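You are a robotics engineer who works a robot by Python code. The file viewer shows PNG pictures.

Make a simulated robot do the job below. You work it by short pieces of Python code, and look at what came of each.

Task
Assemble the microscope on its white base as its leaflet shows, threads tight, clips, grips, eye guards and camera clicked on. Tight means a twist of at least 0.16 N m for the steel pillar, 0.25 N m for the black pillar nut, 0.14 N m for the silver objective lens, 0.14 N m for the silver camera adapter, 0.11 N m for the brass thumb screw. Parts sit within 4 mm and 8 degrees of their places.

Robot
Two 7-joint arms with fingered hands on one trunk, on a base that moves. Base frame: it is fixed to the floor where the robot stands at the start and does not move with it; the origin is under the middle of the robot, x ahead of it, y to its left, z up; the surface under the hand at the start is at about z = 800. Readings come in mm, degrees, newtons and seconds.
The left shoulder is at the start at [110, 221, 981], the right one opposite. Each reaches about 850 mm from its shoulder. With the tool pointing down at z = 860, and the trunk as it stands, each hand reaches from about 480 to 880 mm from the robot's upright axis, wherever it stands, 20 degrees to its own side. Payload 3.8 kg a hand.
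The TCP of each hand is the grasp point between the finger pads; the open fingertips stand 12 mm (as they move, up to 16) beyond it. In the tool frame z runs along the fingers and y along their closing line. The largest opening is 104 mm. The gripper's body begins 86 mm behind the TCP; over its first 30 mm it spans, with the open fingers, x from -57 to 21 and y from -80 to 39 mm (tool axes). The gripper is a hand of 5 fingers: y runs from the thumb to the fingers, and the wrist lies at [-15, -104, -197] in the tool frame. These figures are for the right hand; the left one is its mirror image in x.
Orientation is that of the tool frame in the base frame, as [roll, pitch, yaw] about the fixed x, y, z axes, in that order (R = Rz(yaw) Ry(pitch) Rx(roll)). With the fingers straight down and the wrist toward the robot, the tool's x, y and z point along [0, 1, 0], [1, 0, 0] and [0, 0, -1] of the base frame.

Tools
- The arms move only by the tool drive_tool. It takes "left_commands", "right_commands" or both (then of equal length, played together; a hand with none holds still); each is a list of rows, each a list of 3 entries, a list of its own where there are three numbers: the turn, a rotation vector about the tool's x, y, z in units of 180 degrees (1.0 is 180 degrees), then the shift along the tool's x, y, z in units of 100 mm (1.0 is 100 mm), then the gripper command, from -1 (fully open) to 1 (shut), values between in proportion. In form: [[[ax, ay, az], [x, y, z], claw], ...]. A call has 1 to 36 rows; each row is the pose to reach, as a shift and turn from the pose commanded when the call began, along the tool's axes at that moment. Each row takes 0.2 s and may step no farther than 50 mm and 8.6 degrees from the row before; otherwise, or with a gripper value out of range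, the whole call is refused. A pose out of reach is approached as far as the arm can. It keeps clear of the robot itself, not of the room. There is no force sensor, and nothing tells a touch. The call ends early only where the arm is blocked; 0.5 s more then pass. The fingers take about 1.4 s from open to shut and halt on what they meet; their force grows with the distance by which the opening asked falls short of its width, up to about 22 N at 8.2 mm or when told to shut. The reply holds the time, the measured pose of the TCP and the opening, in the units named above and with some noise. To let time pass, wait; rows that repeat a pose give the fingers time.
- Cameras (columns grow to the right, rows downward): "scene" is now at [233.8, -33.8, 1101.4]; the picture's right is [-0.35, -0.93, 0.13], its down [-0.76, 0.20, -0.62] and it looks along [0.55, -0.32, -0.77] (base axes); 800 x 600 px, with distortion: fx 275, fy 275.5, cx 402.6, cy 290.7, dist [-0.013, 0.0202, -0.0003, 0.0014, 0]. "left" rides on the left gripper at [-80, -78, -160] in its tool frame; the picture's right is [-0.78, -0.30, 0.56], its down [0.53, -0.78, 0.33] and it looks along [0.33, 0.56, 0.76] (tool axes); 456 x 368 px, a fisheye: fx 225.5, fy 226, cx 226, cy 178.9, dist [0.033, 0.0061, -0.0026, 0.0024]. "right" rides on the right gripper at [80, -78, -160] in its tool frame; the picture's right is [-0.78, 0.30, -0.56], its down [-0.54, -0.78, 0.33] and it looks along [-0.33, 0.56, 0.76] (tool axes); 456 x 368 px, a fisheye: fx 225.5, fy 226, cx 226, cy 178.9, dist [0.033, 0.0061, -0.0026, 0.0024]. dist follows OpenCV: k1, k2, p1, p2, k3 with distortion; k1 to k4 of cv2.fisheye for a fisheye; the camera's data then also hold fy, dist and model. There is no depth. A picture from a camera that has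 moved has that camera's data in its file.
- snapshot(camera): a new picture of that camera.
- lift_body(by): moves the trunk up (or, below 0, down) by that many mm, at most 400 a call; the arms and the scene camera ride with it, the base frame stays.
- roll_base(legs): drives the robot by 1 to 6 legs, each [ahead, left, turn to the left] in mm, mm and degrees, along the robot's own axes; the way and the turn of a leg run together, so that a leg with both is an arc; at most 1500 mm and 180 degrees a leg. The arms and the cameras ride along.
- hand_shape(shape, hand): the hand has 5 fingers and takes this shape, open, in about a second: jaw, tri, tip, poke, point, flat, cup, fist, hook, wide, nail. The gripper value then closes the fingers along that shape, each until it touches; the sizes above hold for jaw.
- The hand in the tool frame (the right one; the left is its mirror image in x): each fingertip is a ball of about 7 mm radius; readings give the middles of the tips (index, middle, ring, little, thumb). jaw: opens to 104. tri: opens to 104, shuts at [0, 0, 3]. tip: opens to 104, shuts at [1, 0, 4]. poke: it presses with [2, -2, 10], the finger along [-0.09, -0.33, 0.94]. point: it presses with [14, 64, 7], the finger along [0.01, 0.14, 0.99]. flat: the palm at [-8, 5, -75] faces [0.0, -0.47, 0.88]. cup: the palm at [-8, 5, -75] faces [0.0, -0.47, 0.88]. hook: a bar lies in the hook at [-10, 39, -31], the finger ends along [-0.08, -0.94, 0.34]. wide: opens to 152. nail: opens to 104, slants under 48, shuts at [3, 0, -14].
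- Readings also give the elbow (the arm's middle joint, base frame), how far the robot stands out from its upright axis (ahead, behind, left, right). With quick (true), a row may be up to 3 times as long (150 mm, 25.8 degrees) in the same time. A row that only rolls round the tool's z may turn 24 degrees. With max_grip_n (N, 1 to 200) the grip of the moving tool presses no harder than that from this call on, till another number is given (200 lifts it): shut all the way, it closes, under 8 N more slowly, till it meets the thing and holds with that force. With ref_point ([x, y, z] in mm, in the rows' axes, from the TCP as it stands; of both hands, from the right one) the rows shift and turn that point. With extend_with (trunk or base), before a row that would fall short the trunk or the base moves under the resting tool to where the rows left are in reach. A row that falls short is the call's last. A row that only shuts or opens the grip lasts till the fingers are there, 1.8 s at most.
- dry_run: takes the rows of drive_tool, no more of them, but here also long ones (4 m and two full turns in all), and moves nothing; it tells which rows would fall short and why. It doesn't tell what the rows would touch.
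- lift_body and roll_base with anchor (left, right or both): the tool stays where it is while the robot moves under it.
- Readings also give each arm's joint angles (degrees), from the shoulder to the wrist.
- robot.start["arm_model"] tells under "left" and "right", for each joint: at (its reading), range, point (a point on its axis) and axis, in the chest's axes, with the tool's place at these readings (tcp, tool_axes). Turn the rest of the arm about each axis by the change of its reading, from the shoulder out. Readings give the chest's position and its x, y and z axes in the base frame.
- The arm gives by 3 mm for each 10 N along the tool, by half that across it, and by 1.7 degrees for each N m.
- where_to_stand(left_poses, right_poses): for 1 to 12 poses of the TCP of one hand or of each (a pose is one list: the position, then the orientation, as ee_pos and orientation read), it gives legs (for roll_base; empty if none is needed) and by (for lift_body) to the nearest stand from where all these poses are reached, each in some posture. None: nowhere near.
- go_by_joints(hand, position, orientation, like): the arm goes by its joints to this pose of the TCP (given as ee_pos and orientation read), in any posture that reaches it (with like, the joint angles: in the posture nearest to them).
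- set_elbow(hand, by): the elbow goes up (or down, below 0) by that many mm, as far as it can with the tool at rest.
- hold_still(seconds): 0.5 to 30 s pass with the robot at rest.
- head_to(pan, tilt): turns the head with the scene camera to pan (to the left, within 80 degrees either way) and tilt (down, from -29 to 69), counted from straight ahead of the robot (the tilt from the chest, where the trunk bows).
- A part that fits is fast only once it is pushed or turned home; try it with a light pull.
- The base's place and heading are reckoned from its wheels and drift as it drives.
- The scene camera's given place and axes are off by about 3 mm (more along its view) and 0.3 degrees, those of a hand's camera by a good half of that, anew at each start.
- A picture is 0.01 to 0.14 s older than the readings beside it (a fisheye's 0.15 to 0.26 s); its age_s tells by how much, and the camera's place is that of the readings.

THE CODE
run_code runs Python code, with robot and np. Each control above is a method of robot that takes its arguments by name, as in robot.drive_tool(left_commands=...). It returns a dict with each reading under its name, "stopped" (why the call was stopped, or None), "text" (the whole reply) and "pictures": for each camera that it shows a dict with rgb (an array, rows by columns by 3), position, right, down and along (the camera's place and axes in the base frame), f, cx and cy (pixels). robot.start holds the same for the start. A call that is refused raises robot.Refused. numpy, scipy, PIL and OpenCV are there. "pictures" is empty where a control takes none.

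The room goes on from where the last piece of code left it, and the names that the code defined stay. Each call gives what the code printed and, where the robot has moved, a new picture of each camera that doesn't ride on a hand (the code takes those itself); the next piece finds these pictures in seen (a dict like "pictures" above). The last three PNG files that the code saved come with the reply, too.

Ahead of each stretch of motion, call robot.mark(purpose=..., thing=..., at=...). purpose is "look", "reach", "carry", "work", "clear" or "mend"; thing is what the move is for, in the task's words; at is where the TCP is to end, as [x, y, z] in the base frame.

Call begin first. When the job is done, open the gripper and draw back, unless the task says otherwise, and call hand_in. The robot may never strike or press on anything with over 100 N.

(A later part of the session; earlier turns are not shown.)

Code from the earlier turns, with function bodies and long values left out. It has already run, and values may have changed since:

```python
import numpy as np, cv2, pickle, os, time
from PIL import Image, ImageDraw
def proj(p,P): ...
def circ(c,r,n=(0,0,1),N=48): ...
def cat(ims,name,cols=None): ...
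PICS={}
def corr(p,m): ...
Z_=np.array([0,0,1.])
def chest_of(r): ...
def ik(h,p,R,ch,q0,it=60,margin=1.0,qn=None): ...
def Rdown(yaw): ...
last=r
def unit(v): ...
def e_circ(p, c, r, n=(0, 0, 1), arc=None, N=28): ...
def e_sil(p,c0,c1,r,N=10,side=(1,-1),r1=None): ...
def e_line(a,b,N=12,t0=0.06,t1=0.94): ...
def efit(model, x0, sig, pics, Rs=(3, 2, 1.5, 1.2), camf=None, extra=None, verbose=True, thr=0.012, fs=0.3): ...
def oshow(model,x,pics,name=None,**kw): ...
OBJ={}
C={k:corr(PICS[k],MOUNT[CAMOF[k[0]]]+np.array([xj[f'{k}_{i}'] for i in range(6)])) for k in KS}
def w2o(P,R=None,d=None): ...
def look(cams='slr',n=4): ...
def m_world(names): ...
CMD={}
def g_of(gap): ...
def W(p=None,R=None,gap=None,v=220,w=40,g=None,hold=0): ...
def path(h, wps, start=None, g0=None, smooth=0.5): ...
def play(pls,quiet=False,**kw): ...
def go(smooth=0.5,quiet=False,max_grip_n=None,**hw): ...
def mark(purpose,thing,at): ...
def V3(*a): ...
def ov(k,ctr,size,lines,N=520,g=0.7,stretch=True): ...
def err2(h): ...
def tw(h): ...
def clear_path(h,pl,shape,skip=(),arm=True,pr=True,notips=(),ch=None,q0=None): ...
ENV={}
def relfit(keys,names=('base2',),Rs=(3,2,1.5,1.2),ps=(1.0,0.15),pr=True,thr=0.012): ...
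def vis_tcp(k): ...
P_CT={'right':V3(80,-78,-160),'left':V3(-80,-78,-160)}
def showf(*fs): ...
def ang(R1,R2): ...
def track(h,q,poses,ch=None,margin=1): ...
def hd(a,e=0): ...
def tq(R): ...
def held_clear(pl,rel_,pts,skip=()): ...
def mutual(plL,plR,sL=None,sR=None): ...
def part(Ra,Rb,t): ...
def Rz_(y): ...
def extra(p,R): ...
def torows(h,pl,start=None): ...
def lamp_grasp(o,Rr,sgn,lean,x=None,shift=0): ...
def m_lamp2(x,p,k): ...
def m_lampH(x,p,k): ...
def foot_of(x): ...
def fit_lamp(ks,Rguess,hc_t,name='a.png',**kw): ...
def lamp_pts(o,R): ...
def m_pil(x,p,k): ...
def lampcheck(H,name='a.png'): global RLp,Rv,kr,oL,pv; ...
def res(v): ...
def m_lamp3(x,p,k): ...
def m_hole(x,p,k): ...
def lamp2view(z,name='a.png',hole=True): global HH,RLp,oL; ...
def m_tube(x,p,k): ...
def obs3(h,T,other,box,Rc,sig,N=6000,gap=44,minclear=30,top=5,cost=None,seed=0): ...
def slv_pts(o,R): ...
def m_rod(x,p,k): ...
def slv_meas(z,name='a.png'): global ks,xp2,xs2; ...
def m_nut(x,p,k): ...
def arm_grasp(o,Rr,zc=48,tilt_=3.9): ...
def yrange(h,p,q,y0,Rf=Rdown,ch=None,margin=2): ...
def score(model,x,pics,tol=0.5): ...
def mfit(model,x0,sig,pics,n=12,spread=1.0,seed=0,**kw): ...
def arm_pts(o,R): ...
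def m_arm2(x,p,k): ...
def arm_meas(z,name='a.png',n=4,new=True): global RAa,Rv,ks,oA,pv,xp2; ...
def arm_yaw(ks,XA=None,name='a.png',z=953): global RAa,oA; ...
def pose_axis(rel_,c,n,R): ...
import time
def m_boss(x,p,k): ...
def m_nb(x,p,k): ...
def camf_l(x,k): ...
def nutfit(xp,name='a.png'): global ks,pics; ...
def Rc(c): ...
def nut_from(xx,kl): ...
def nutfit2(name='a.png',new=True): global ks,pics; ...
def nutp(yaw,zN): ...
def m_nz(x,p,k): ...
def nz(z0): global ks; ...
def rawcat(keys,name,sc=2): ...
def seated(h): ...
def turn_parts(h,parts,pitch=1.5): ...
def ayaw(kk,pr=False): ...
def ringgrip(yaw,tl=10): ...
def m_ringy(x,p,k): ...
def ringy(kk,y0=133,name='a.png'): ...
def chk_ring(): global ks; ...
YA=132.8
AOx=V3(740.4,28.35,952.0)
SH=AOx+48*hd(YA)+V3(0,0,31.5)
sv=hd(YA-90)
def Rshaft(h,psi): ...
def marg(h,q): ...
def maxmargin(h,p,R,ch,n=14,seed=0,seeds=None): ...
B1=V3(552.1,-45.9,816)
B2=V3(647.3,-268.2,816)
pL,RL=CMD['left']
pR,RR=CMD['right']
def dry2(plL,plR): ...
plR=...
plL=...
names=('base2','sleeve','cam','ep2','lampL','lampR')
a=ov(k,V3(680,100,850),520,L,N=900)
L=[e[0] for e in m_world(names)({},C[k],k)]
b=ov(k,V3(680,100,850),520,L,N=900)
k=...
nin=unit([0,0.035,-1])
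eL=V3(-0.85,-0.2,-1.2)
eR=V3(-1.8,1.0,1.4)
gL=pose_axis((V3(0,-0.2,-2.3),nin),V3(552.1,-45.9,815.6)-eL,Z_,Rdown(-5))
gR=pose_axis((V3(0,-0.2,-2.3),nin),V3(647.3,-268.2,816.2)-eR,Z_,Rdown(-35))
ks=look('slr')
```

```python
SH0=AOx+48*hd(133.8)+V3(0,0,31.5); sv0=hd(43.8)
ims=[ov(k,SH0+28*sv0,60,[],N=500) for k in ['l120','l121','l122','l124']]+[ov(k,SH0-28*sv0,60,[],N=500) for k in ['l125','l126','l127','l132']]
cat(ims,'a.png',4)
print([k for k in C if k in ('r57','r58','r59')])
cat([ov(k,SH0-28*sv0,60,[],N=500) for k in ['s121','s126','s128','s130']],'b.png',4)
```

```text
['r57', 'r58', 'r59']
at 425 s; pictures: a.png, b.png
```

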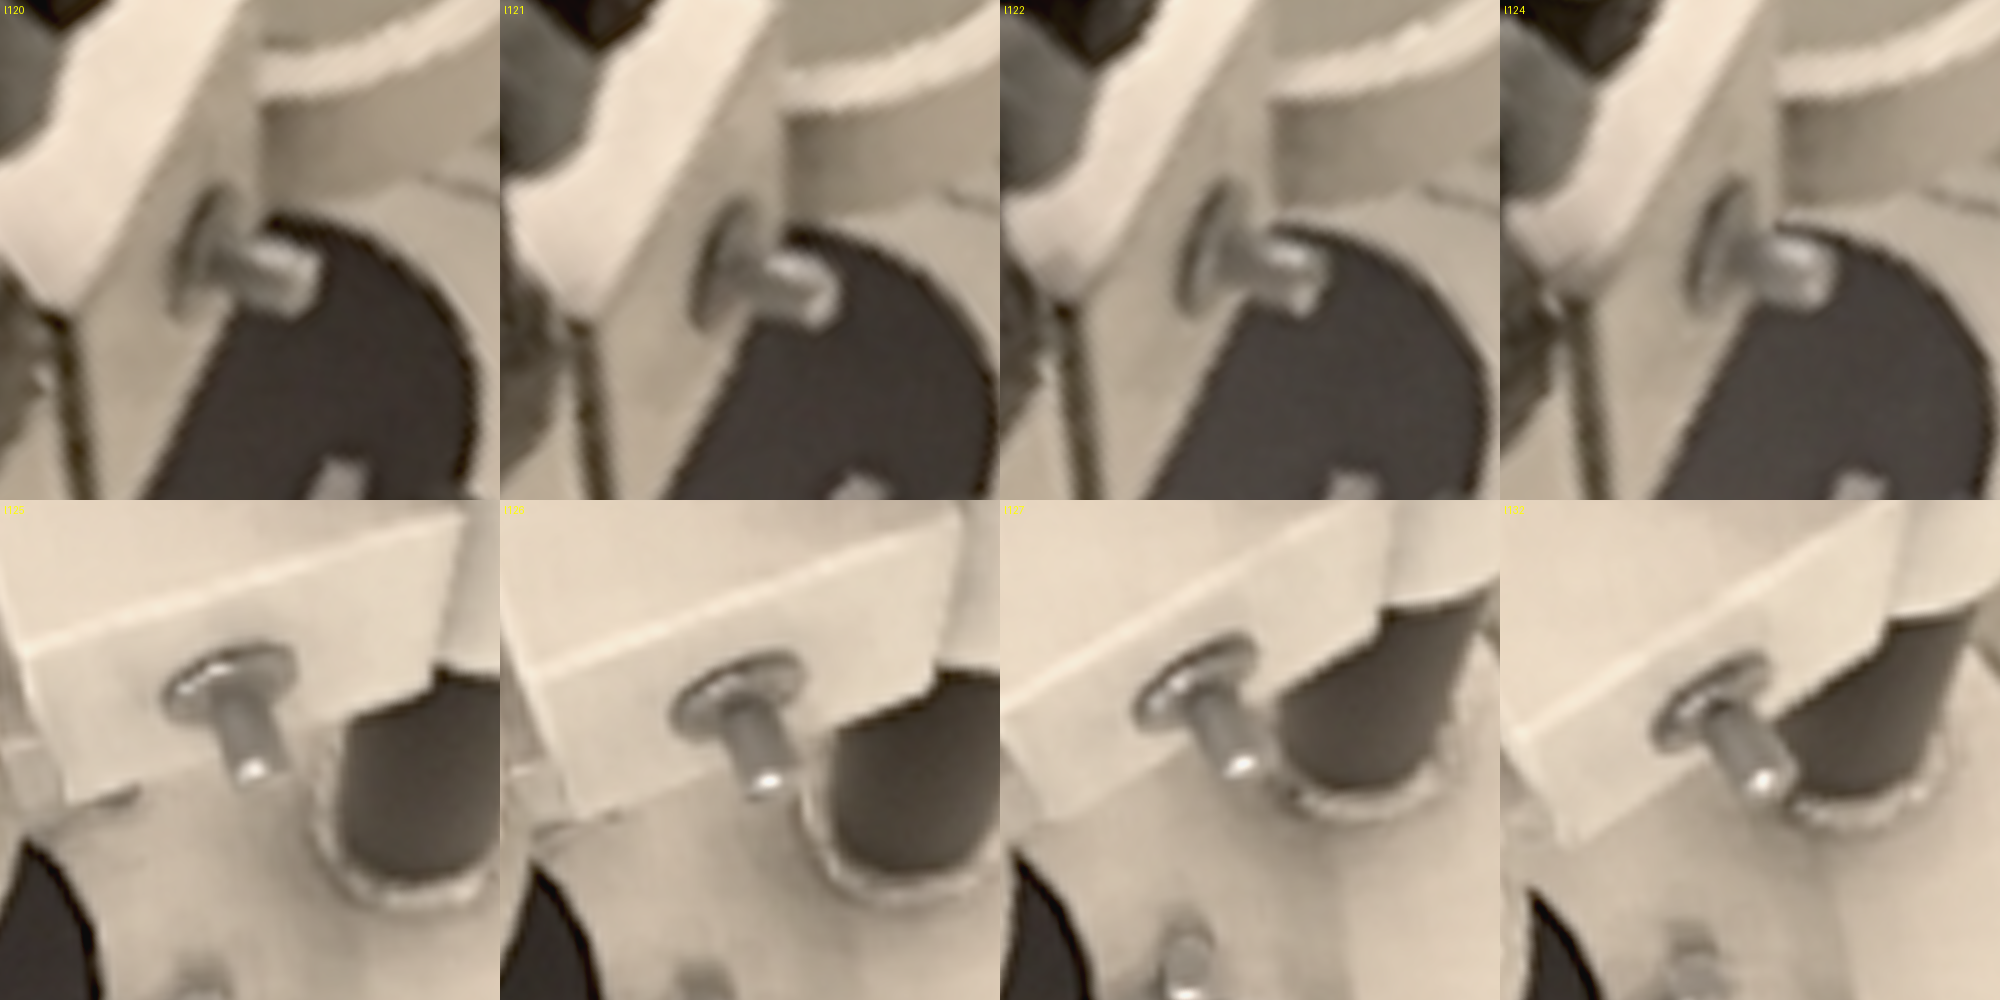

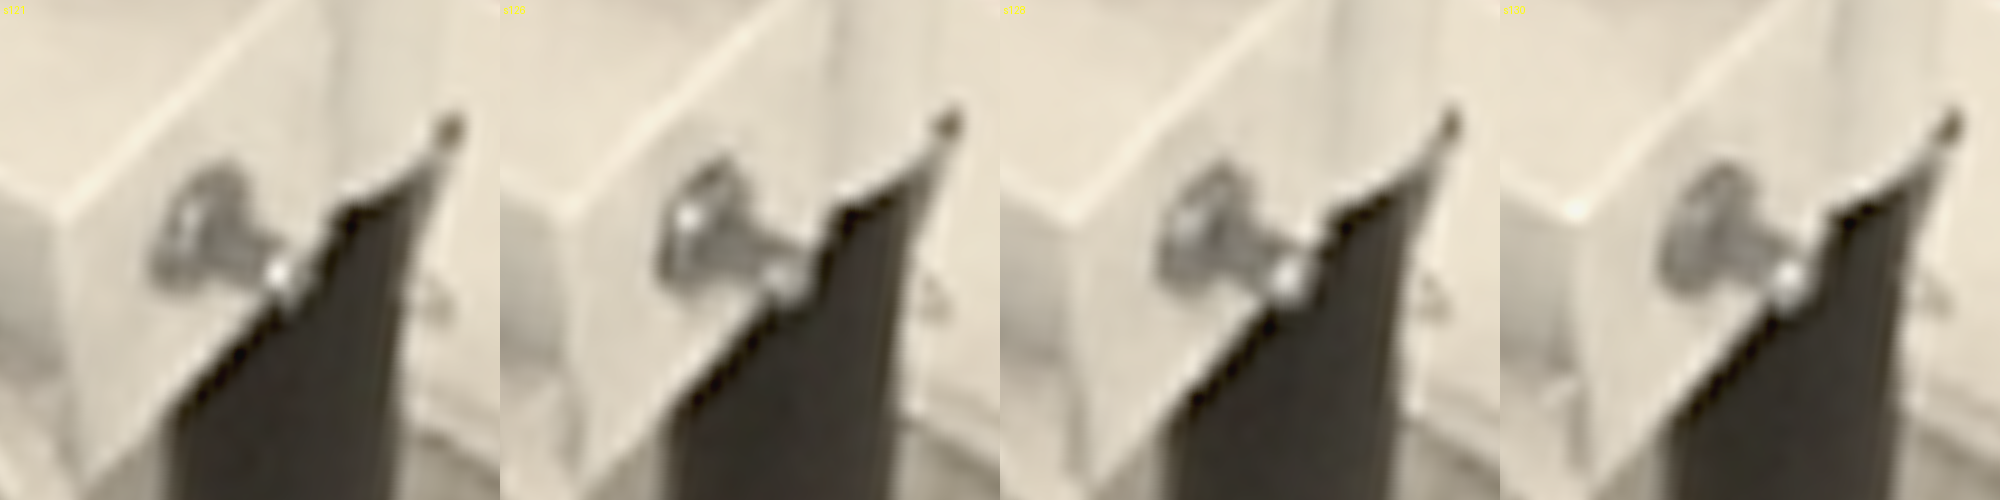

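```python
for n in ('blue1','blue2'):
    ENV.pop(n,None); OBJ[n+'_']=OBJ.pop(n)
GIN={'left':(V3(0,-0.2,15.7),-nin),'right':(V3(0,-0.2,15.7),-nin)}   # mouth centre, axis toward mouth
def gpose(h,v,psi=-20,off=0):
    R=Rshaft(h,psi); z=R[:,2]
    return pose_axis(GIN[h],SH-z*v+off,z,R)
fL=gpose('left',58); fR=gpose('right',58)
pL,RL=CMD['left']; pR,RR=CMD['right']
print(ang(RL,fL[1]),ang(RR,fR[1]))
plL=path('left',[W(pL+V3(0,0,60),v=150),W(V3(560,90,1020),part(RL,fL[1],0.2)),W(V3(690,215,1060),part(RL,fL[1],0.65)),W(fL[0]+sv*45+V3(0,0,15),fL[1]),W(*fL,v=90)])
plR=path('right',[W(pR+V3(-10,0,60),v=120,hold=0.6),W(V3(590,-200,960),part(RR,fR[1],0.4),w=35),W(fR[0]-sv*60,fR[1],w=35),W(*fR,v=80)])
plLc=[(p,R,g_of(35)) for p,R,g in plL]; plRc=[(p,R,g_of(35)) for p,R,g in plR]
clear_path('left',plLc,'tri'); clear_path('right',plRc,'tri'); mutual(plLc,plRc); dry2(plL,plR)
gp=lambda c,n: np.vstack([circ(c,21,n,16),circ(c-n*18,21,n,16)])
held_clear(plL[3:],GIN['left'],gp); held_clear(plR[3:],GIN['right'],gp)
print(track('left',np.array(last['left_joint angles']),plL),track('right',np.array(last['right_joint angles']),plR))
for h,f in (('left',fL),('right',fR)): print(h,f[0],f[0]+f[1]@P_CT[h])
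```

```text
108.12430463763718 140.0351053702687
left clear [(10.9, 'desk', 'tipT', 0), (20.9, 'arm', 'middle', 6), (28.1, 'lampL', 'index', 22), (45.9, 'holder', 'tipT', 0), (46.6, 'lampR', 'middle', 3)] ik 22.1 rows 23
right clear [(7.6, 'desk', 'tipT', 0), (27.3, 'leaflet', 'palm', 4), (27.5, 'lampR', 'index', 31), (34.9, 'arm', 'tipT', 31), (54.8, 'nut', 'tipT', 31)] ik 0.1 rows 32
mutual (67.8, 2, (np.int64(95), np.int64(90)))
dry2: left hand would fall short: row 7, 8, 9, 10, 11, 12, 13, 14 (row 7: joint 4 at its end (1 is at the shoulder); short by 22.0 mm and 2.0 degrees; another posture of the arm reaches the last pose; with extend_with the robot looks for a place from which the rows are in reach)
held [(28.0, 'arm', 19), (44.1, 'lampL', 19), (49.7, 'nut', 19), (51.3, 'pillar', 19)]
held [(24.6, 'leaflet', 7), (28.0, 'arm', 28), (43.8, 'lampR', 26), (49.9, 'nut', 28)]
(array([ 46.94,  72.36, -57.55,  77.91, -49.27,  94.52, -86.09]), np.float64(24.997536768660225)) (array([ 59.8 ,  27.02, -78.47, 100.09,  95.76, -47.12, 159.57]), np.float64(0.05402310721155397))
left [761.94 113.55 983.83] [ 947.76  144.22 1034.98]
right [653.79  13.41 983.83] [ 608.96 -169.51 1034.98]
at 425 s; pictures: scene
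```

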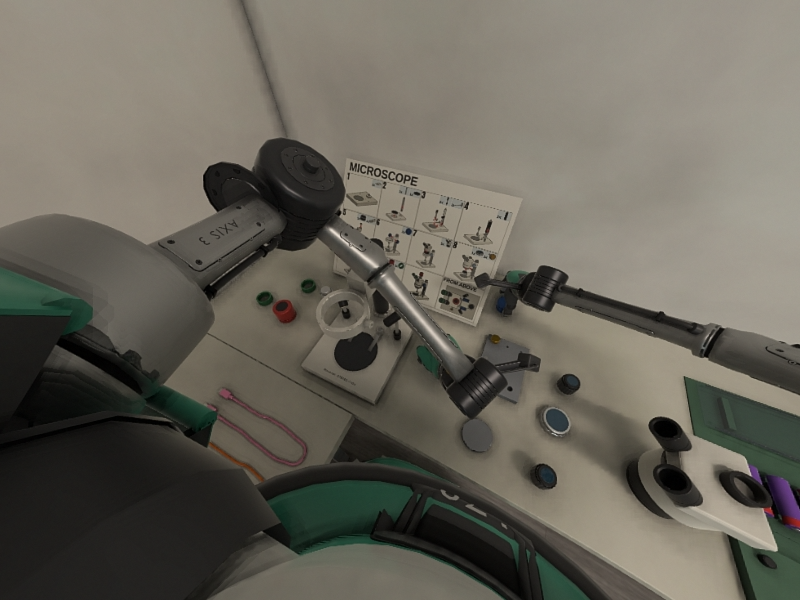

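```python
def tryL(wps):
    pl=path('left',wps); plc=[(p,R,g_of(35)) for p,R,g in pl]
    q=np.array(last['left_joint angles']); mm=99
    for p,R,g in pl:
        q,e=ik('left',*w2o(p,R),chest_of(last),q,it=40,margin=0); mm=min(mm,marg('left',q))
    print('min margin',round(mm),q.round())
    clear_path('left',plc[2:],'tri'); held_clear(pl[3:],GIN['left'],gp); return pl
R1=Rdown(50)
plL=tryL([W(pL+V3(0,0,70),v=150),W(V3(600,-30,1000),Rdown(25)),W(V3(670,40,1085),part(Rdown(55),fL[1],0.15)),W(V3(760,130,1075),part(Rdown(55),fL[1],0.55)),W(fL[0]+sv*35+V3(0,0,15),fL[1]),W(*fL,v=80)])
plR=path('right',[W(pR+V3(-10,0,60),v=100,hold=0.8),W(V3(595,-220,950),part(RR,fR[1],0.4),w=35),W(fR[0]-sv*60,fR[1],w=35),W(*fR,v=80)])
print(len(plL),len(plR))
plLc=[(p,R,g_of(35)) for p,R,g in plL]; plRc=[(p,R,g_of(35)) for p,R,g in plR]
clear_path('right',plRc[2:],'tri'); held_clear(plR[3:],GIN['right'],gp); mutual(plLc,plRc); dry2(plL,plR)
```

```text
min margin 3 [  82.   74. -103.   78.  -37.   88.  -93.]
left clear [(28.1, 'lampL', 'index', 22), (34.9, 'arm', 'tipT', 22), (44.7, 'nut', 'tipI', 9), (54.6, 'lampR', 'middle', 2), (55.1, 'desk', 'tipT', 0)] ik 0.0 rows 23
held [(28.0, 'arm', 21), (38.9, 'nut', 9), (44.1, 'lampL', 21), (51.3, 'pillar', 21)]
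25 34
right clear [(27.3, 'leaflet', 'palm', 3), (27.5, 'lampR', 'index', 31), (34.9, 'arm', 'tipT', 31), (35.4, 'desk', 'tipT', 0), (54.8, 'nut', 'tipT', 31)] ik 0.0 rows 32
held [(28.0, 'arm', 30), (28.8, 'leaflet', 9), (43.7, 'lampR', 28), (45.7, 'desk', 0)]
mutual (37.5, 5, (np.int64(95), np.int64(90)))
dry2: every row is in reach
at 425 s; pictures: scene
```

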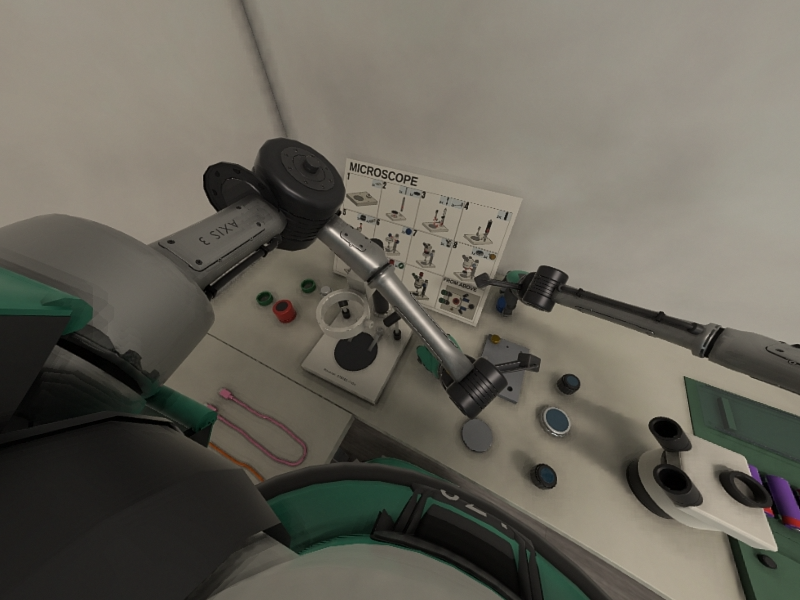

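```python
mark('carry','blue grips',SH+sv*40)
plR=plR+[plR[-1]]
play({'left':plL,'right':plR},max_grip_n=18)
ks=look('slr'); relfit(ks[:1],names=('base2','cam','ep2','head')); relfit(ks[1:2],names=('base2','sleeve','lampL')); relfit(ks[2:],names=('base2','sleeve','lampR'))
def gcirc(h,p=None):
    p,R=p or CMD[h]; c=p+R@GIN[h][0]; n=R@GIN[h][1]
    return [circ(c,20.7,n),circ(c-n*18,20.7,n)]
LS=[circ(SH+sv*s*21.5,8.5,sv,24) for s in (1,-1)]+[circ(SH+sv*s*34,3.5,sv,12) for s in (1,-1)]
cat([ov(ks[0],SH,230,LS+gcirc('left')+gcirc('right'),N=660),ov(ks[1],SH+sv*45,130,LS[::2]+gcirc('left'),N=660),ov(ks[2],SH-sv*45,130,LS[1::2]+gcirc('right'),N=660)],'a.png',3)
rawcat(ks[1:],'b.png',2)
```

```text
l t 432.7 p [761.99 112.59 982.59] z [-0.743, -0.669, -0.034] yaw 126.6 err [ 0.05 -0.96 -1.24] [ 0.06 -0.07 -0.13] gap 32.5 q [89, 74, -113, 78, -34, 87, -94] elb [694, 423, 1235]
r t 432.7 p [652.81  14.91 984.69] z [0.725, 0.687, -0.036] yaw 139.1 err [-0.99  1.5   0.86] [-0.05  0.2  -0.03] gap 31.9 q [61, 27, -80, 100, 97, -47, 160] elb [223, -260, 1110]
s144 [ 0.33  0.42  0.2   0.05 -0.04  0.04] n 286 / 358 med 0.16
l144 [ 0.41  3.17 -2.21  0.05 -0.07  0.04] n 134 / 199 med 0.17
r144 [-1.32 -0.82 -0.7  -0.11 -0.11  0.06] n 130 / 199 med 0.19
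at 433 s; pictures: scene, a.png, b.png
```

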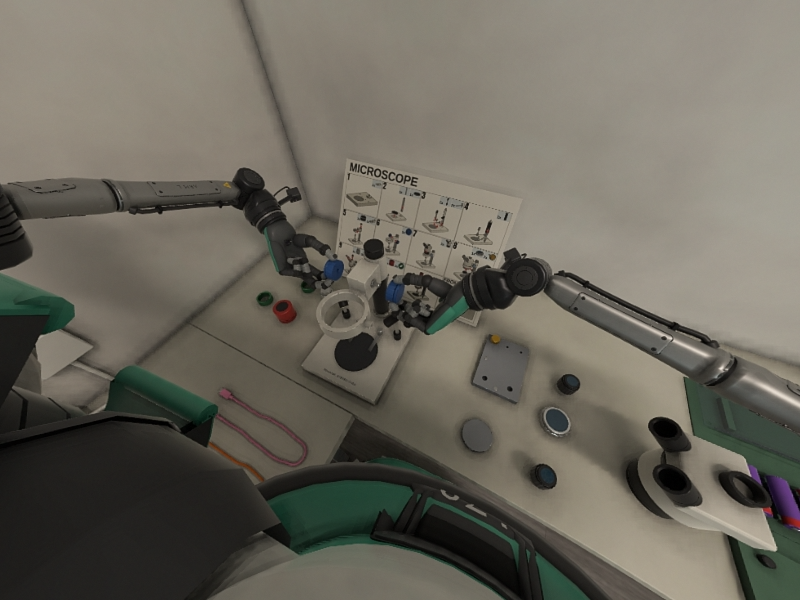

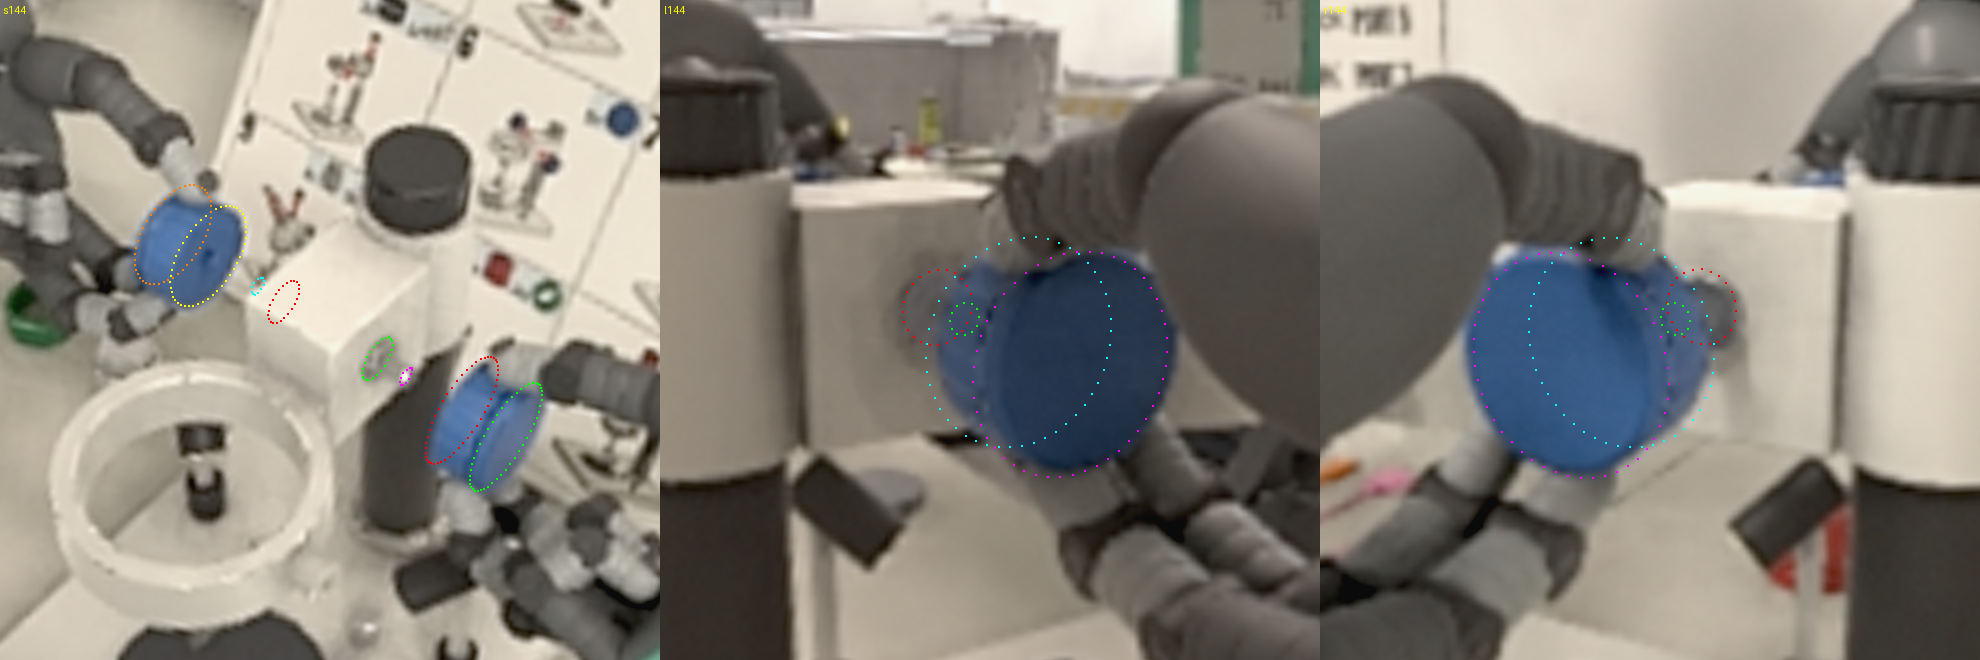

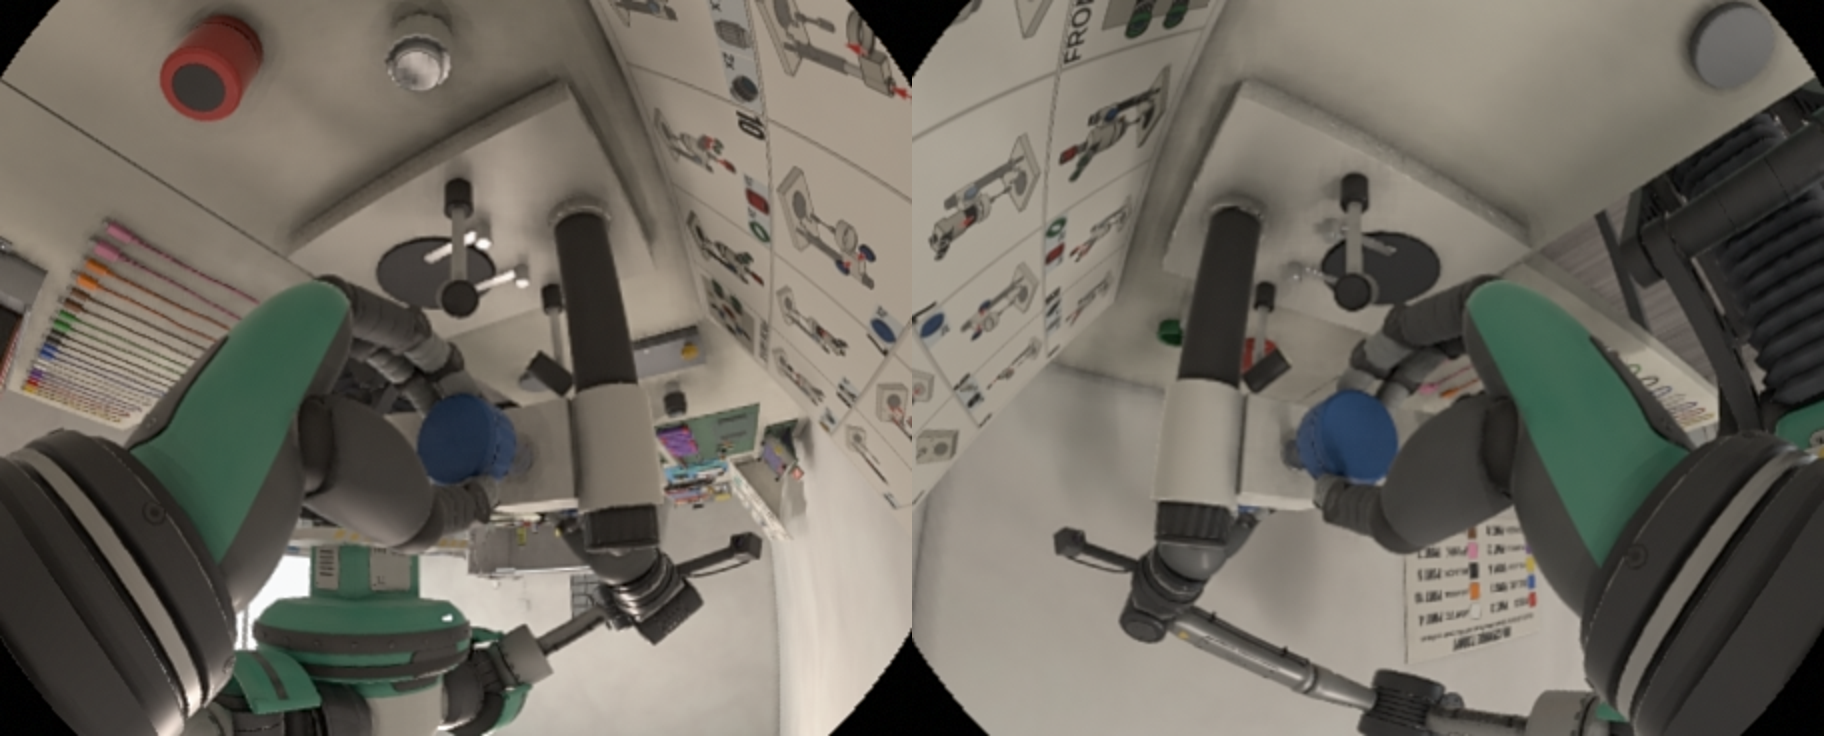

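```python
showf(e_line); showf(corr)
def rotcam(c,deg,o=AOx):
    Q=Rz_(deg); d=dict(c); d['position']=o+Q@(c['position']-o)
    for n in ('right','down','along'): d[n]=Q@c[n]
    return d
for k in ('l122','l126','l132'): pass
CO={'l122':rotcam(C['l122'],-1.0),'l126':rotcam(C['l126'],-1.0),'l144':C['l144'],'r144':C['r144'],'s144':C['s144']}
XB=dict(ox=740.4,oy=28.35,oz=952.0,yaw=132.8,H=60.2,ro=22.3,bw=20.0,hb=53.3,h0=0.0,u2=70.7,su=48.0,sz=31.5,hr=8.5,ht=1.5,pr=3.9,sl=34.0,D=119.8)
def bframe(x):
    o=V3(x['ox'],x['oy'],x['oz']); a=hd(x['yaw']); b=hd(x['yaw']-90); return o,a,b
def m_blk(x,p,k):
    o,a,b=bframe(x); F=lambda u,v,w:o+u*a+v*b+V3(0,0,w); n=V3(0,0,1)
    s=1 if (p['position']-o)@b>0 else -1
    f=BF.get(k,BF.get(k[0])); E=[]
    if 'bsil' in f: E.append(e_sil(p,F(0,0,4),F(0,0,f.get('bsilh',56)),x['ro'],N=8,side=f['bsil']))
    if 'bbot' in f: E.append(e_circ(p,F(0,0,0),x['ro'],n,arc=f['bbot'],N=20))
    if 'btop' in f: E.append(e_circ(p,F(0,0,x['H']),x['ro'],n,arc=f['btop'],N=20))
    if 'top' in f: E.append(e_line(F(f['top'][0],s*x['bw'],x['hb']),F(f['top'][1],s*x['bw'],x['hb']),8))
    if 'topfar' in f: E.append(e_line(F(f['topfar'][0],-s*x['bw'],x['hb']),F(f['topfar'][1],-s*x['bw'],x['hb']),8))
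    if 'bot' in f: E.append(e_line(F(f['bot'][0],s*x['bw'],x['h0']),F(f['bot'][1],s*x['bw'],x['h0']),8))
    if 'vert' in f: E.append(e_line(F(x['u2'],s*x['bw'],f['vert'][0]),F(x['u2'],s*x['bw'],f['vert'][1]),6))
    if 'end' in f: E.append(e_line(F(x['u2'],-17,x['hb']),F(x['u2'],17,x['hb']),6))
    if 'hubn' in f: E.append(e_circ(p,F(x['su'],s*x['bw'],x['sz']),x['hr'],s*b,arc=f['hubn'],N=20))
    if 'hubf' in f: E.append(e_circ(p,F(x['su'],s*(x['bw']+x['ht']),x['sz']),x['hr'],s*b,arc=f['hubf'],N=16))
    if 'pin' in f: E.append(e_sil(p,F(x['su'],s*f['pin'][0],x['sz']),F(x['su'],s*f['pin'][1],x['sz']),x['pr'],N=4))
    if 'tip' in f: E.append(e_circ(p,F(x['su'],s*x['sl'],x['sz']),x['pr']-0.8,s*b,arc=f['tip'],N=8))
    if 'ring' in f:
        for r_,arc,w in f['ring']: E.append(e_circ(p,F(x['D'],0,w),r_,n,arc=arc,N=30))
    return E
BF={'l122':dict(bsil=(1,-1),bsilh=45,bbot=(-55,55),btop=(-40,55),top=(25,68),bot=(24,38),vert=(27,50),hubn=(-70,70),pin=(27,32),tip=(130,230),ring=[(47.1,(15,60),24.3),(38.2,(15,60),24.3)]),
    'l126':dict(bsil=(1,),bbot=(-20,70),top=(26,68),topfar=(45,68),end=1,bot=(22,36),vert=(27,50),hubn=(-80,80),hubf=(95,130),pin=(27,32),ring=[(47.1,(-140,30),24.3),(38.2,(-170,170),24.3)]),
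    'l':dict(bsil=(-1,),bbot=(-60,60),btop=(-60,60),topfar=(30,60),top=(23,45),bot=(23,50),hubn=(-50,50)),
    'r':dict(bsil=(1,),bbot=(-60,60),btop=(-60,60),topfar=(30,60),top=(23,45),bot=(23,50),hubn=(-50,50)),
    's':dict(bsil=(1,),top=(25,68),topfar=(25,68),end=1,bot=(22,45),vert=(27,50),hubn=(-80,80),hubf=(95,130),pin=(26,31),ring=[(47.1,(-140,40),24.3),(38.2,(-170,170),24.3),(47.1,(-45,45),0)])}
oshow(m_blk,XB,CO,'a.png',N=640)
```

```text
e_line (a, b, N=12, t0=0.06, t1=0.94) :: a=np.asarray(a,float); b=np.asarray(b,float); return ((a+(np.linspace(t0,t1,N)[(:,None)]*(b-a))),np.tile(unit((b-a)),(N,1))) 

corr (p, m) :: R=orth(Rm(p)).T; q=dict(p); q['position']=(p['position']+(R@m[:3])); R2=(R@Rot.from_rotvec(np.radians(m[3:6])).as_matrix()); q['right']=R2.T#0; q['down']=#1; q['along']=#2; return q
at 433 s; pictures: a.png
```

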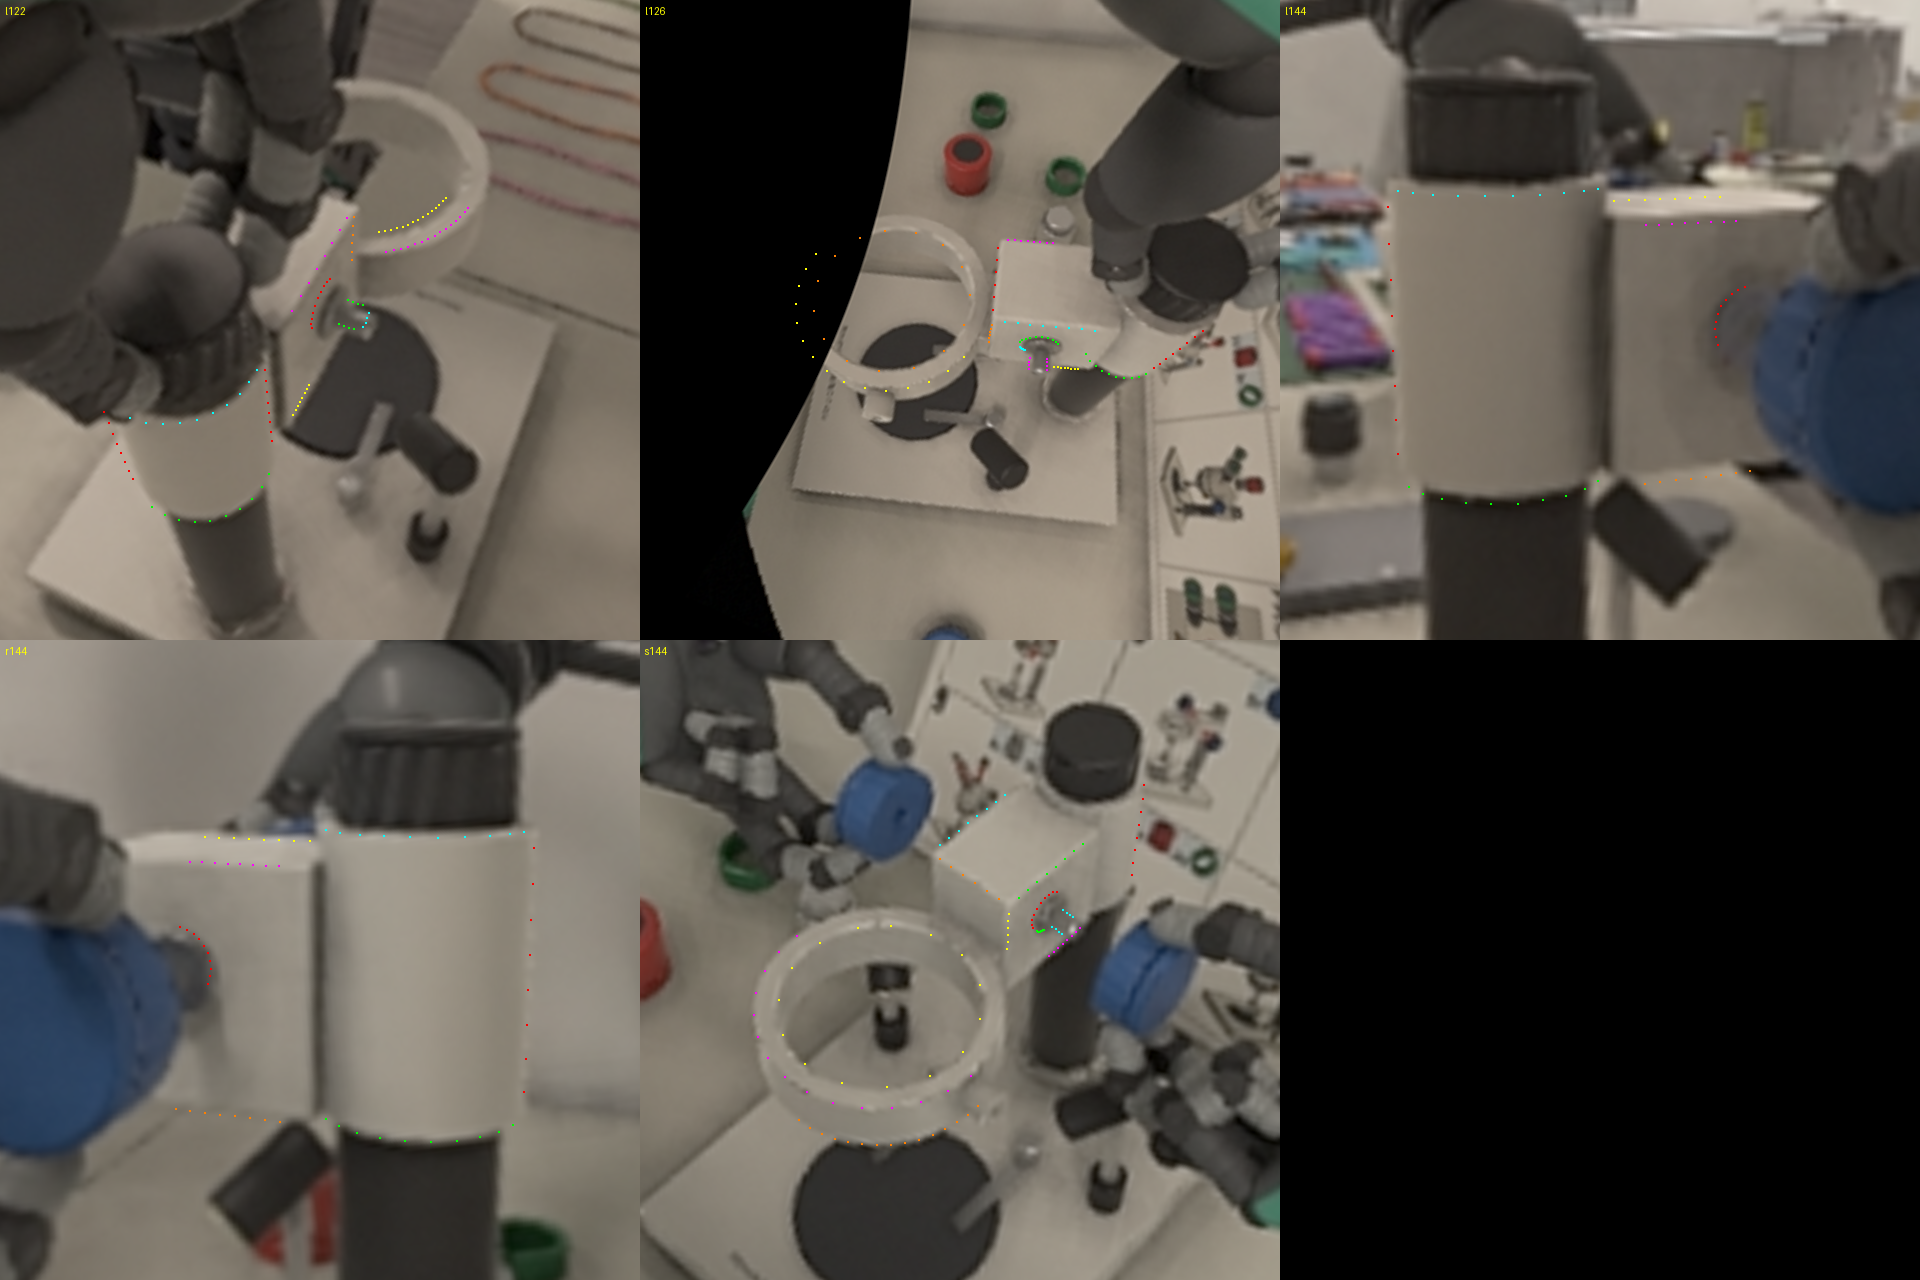

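```python
def gripframe(x,h):
    s=1 if h=='L' else -1; a=hd(YA); n=unit(s*sv+a*np.tan(np.radians(x[h+'a']))+Z_*np.tan(np.radians(x[h+'b'])))
    return SH+a*x[h+'u']+s*sv*x[h+'v']+Z_*x[h+'w'], n     # mouth centre, axis toward the hand
def m_grip(x,p,k,h,f):
    c,n=gripframe(x,h); r=x['gr']; H=x['gh']; E=[]
    for arc in f.get('top',()): E.append(e_circ(p,c+n*H,r-0.3,n,arc=arc,N=2*max(3,int(abs(arc[1]-arc[0])/7))))
    for arc in f.get('bot',()): E.append(e_circ(p,c,r-0.3,n,arc=arc,N=2*max(3,int(abs(arc[1]-arc[0])/7))))
    for sd_ in f.get('sil',()): E.append(e_sil(p,c+n*3,c+n*(H-3),r,N=4,side=(sd_,)))
    return E
GF={('l','L'):dict(top=[(100,260)],bot=[(-80,80)],sil=(1,-1)),('r','R'):dict(top=[(100,260)],bot=[(-80,80)],sil=(1,-1)),
    ('s','L'):dict(top=[(-80,80)],bot=[(100,260)],sil=(1,-1)),('s','R'):dict(top=[(100,260)],bot=[(-80,80)],sil=(1,-1))}
def m_grips(x,p,k):
    E=[]
    for h in 'LR':
        f=GF.get((k,h),GF.get((k[0],h)))
        if f: E+=m_grip(x,p,k,h,f)
    return E
XG=dict(gr=20.7,gh=18.1,Lu=0,Lv=58,Lw=-1,La=0,Lb=0,Ru=0,Rv=58,Rw=0,Ra=0,Rb=0)
def lab(k,h,x=XG,size=75):
    c,n=gripframe(x,h); p=C[k]; im=ov(k,c+n*9,size,[e[0] for e in m_grip(x,p,k,h,GF[(k[0],h)])],N=500); q=ov.q[k]; dr=ImageDraw.Draw(im)
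    for a_ in range(0,360,30):
        top=(90<a_<270)==((p['position']-c)@n>0)
        P=e_circ(p,c+n*18*top,24,n,arc=(a_,a_),N=2)[0][:1]; X,Y=proj(q,P)[0]; dr.text((X-8,Y-5),str(a_),fill=(255,0,0))
    return im
cat([lab('l144','L'),lab('r144','R'),lab('s144','L'),lab('s144','R')],'a.png',4)
```

```text
at 433 s; pictures: a.png
```

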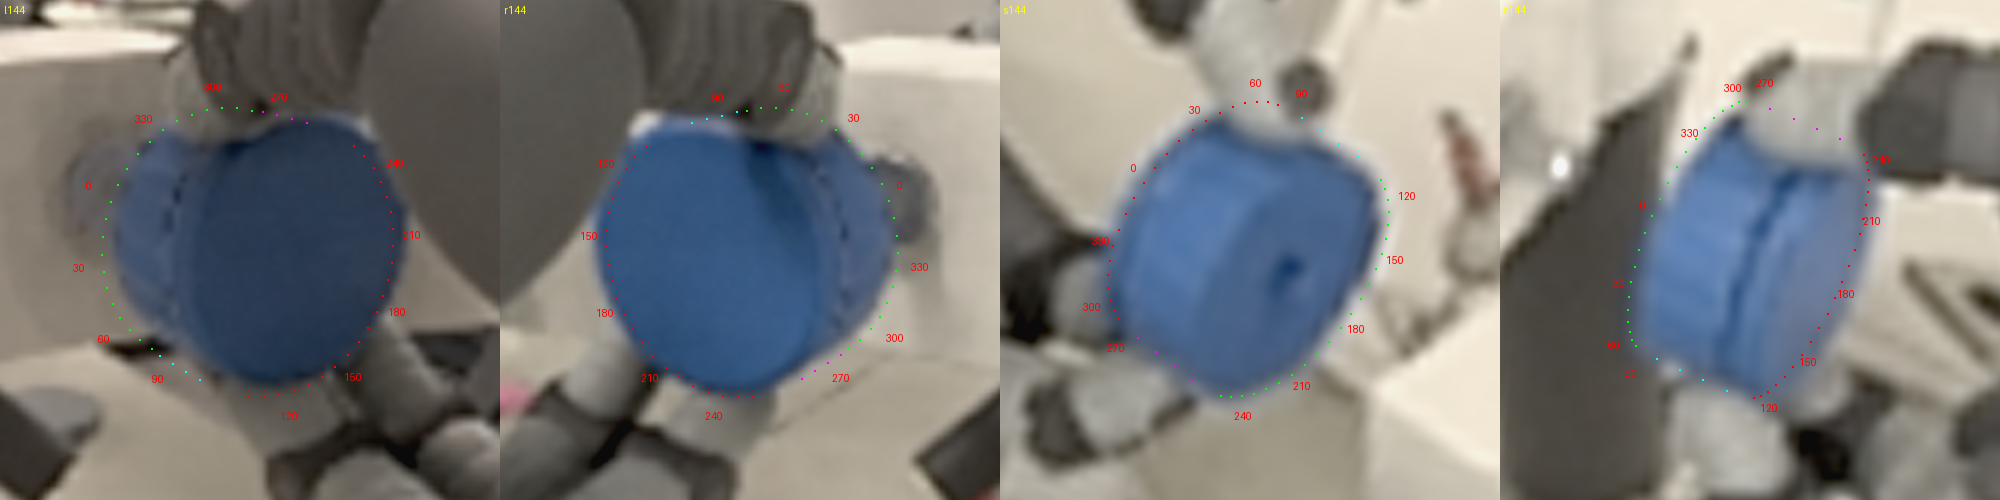

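```python
GF={('l','L'):dict(top=[(105,215),(250,262)],bot=[(-30,75)],sil=(1,)),('r','R'):dict(top=[(98,112),(145,255)],bot=[(-75,30)],sil=(-1,)),
    ('s','L'):dict(top=[(-15,35)],bot=[(100,250)]),('s','R'):dict(top=[(165,235)],bot=[(-50,75)]),('l122','L'):{}, ('l126','L'):{}}
BF['l126']['ring']=[(47.1,(-30,30),24.3),(38.2,(-20,170),24.3)]
BF['l122']['ring']=[(47.1,(15,60),24.3)]
LM={'s':('base2','cam','sleeve'),'l':('base2','sleeve'),'r':('base2','sleeve')}
def m_all(x,p,k):
    E=m_blk(x,p,k)
    if k in ('l122','l126'): return E
    return E+m_grips(x,p,k)+m_world(LM[k[0]])(x,p,k)
def campars(keys,sp=1.2,sr=0.2):
    return {f'{k}_{i}':0.0 for k in keys for i in range(6)},{f'{k}_{i}':(sp,sr)[i//3] for k in keys for i in range(6)}
def camfn(CO): return lambda x,k: corr(CO[k],np.array([x[f'{k}_{i}'] for i in range(6)]))
c0,cs=campars(CO)
x0=dict(XB,**XG,**c0); x0.update(oz=952.6,Lw=0,Lu=1,Rw=0.5,Lv=59,Rv=59)
sg=dict(cs,ox=0.3,oy=0.3,oz=1,yaw=0.4,bw=0.5,hb=0.7,h0=0.7,u2=0.7,su=1,sz=1,hr=0.7,ht=0.5,pr=0.5,sl=1.5,H=0.5,ro=0.2,gr=0.3,gh=0.4,Lu=2,Lv=2,Lw=2,La=2,Lb=2,Ru=2,Rv=2,Rw=2,Ra=2,Rb=2)
t0=time.time()
XJ=efit(m_all,x0,sg,CO,Rs=(2.5,2,1.5,1.2),camf=camfn(CO)); print(time.time()-t0)
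cf=camfn(CO); CF={k:cf(XJ,k) for k in CO}
def showj(X,CF,name='a.png'):
    ims=[]
    for k,c in CF.items():
        C['tmp']=c; E=m_blk(X,c,k)+([] if k in ('l122','l126') else m_grips(X,c,k))
        ims.append(ov('tmp',SH+(0 if k[0]=='s' else 25*sv*np.sign((c['position']-SH)@sv)),190 if k[0]=='s' else 130,[e[0] for e in E],N=640))
    cat(ims,name,3)
showj(XJ,CF)
```

```text
ox=739.96±0.15 oy=28.46±0.14 oz=952.43±0.22 yaw=132.37±0.10 H=60.91±0.13 ro=21.82±0.09 bw=19.71±0.08 hb=53.85±0.13 h0=0.97±0.16 u2=71.00±0.15 su=46.43±0.11 sz=30.07±0.19 hr=8.71±0.12 ht=2.38±0.24 pr=3.96±0.09 sl=32.40±0.22 gr=20.77±0.09 gh=18.60±0.26 Lu=1.02±0.28 Lv=58.64±0.27 Lw=-0.05±0.27 La=0.66±0.91 Lb=-0.48±0.77 Ru=0.61±0.22 Rv=59.48±0.23 Rw=0.93±0.30 Ra=-0.10±0.64 Rb=1.48±0.77 l122_0=0.33±0.53 l122_1=1.22±0.63 l122_2=-0.36±0.63 l122_3=-0.04±0.14 l122_4=-0.35±0.12 l122_5=-0.05±0.12 l126_0=-1.17±0.49 l126_1=-1.24±0.55 l126_2=-1.84±0.53 l126_3=-0.25±0.14 l126_4=0.13±0.12 l126_5=-0.23±0.11 l144_0=0.55±0.38 l144_1=-1.26±0.46 l144_2=0.59±0.24 l144_3=-0.13±0.07 l144_4=-0.07±0.08 l144_5=-0.03±0.05 r144_0=0.08±0.44 r144_1=0.22±0.46 r144_2=0.03±0.24 r144_3=0.04±0.08 r144_4=-0.03±0.09 r144_5=-0.04±0.06 s144_0=-1.41±0.59 s144_1=-0.02±0.64 s144_2=-1.60±0.46 s144_3=0.05±0.06 s144_4=0.14±0.05 s144_5=-0.06±0.05
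   {'l122': (89, 95, 0.21), 'l126': (106, 110, 0.16), 'l144': (186, 239, 0.11), 'r144': (190, 239, 0.18), 's144': (309, 346, 0.14)}
38.30255341529846
at 433 s; pictures: a.png
```

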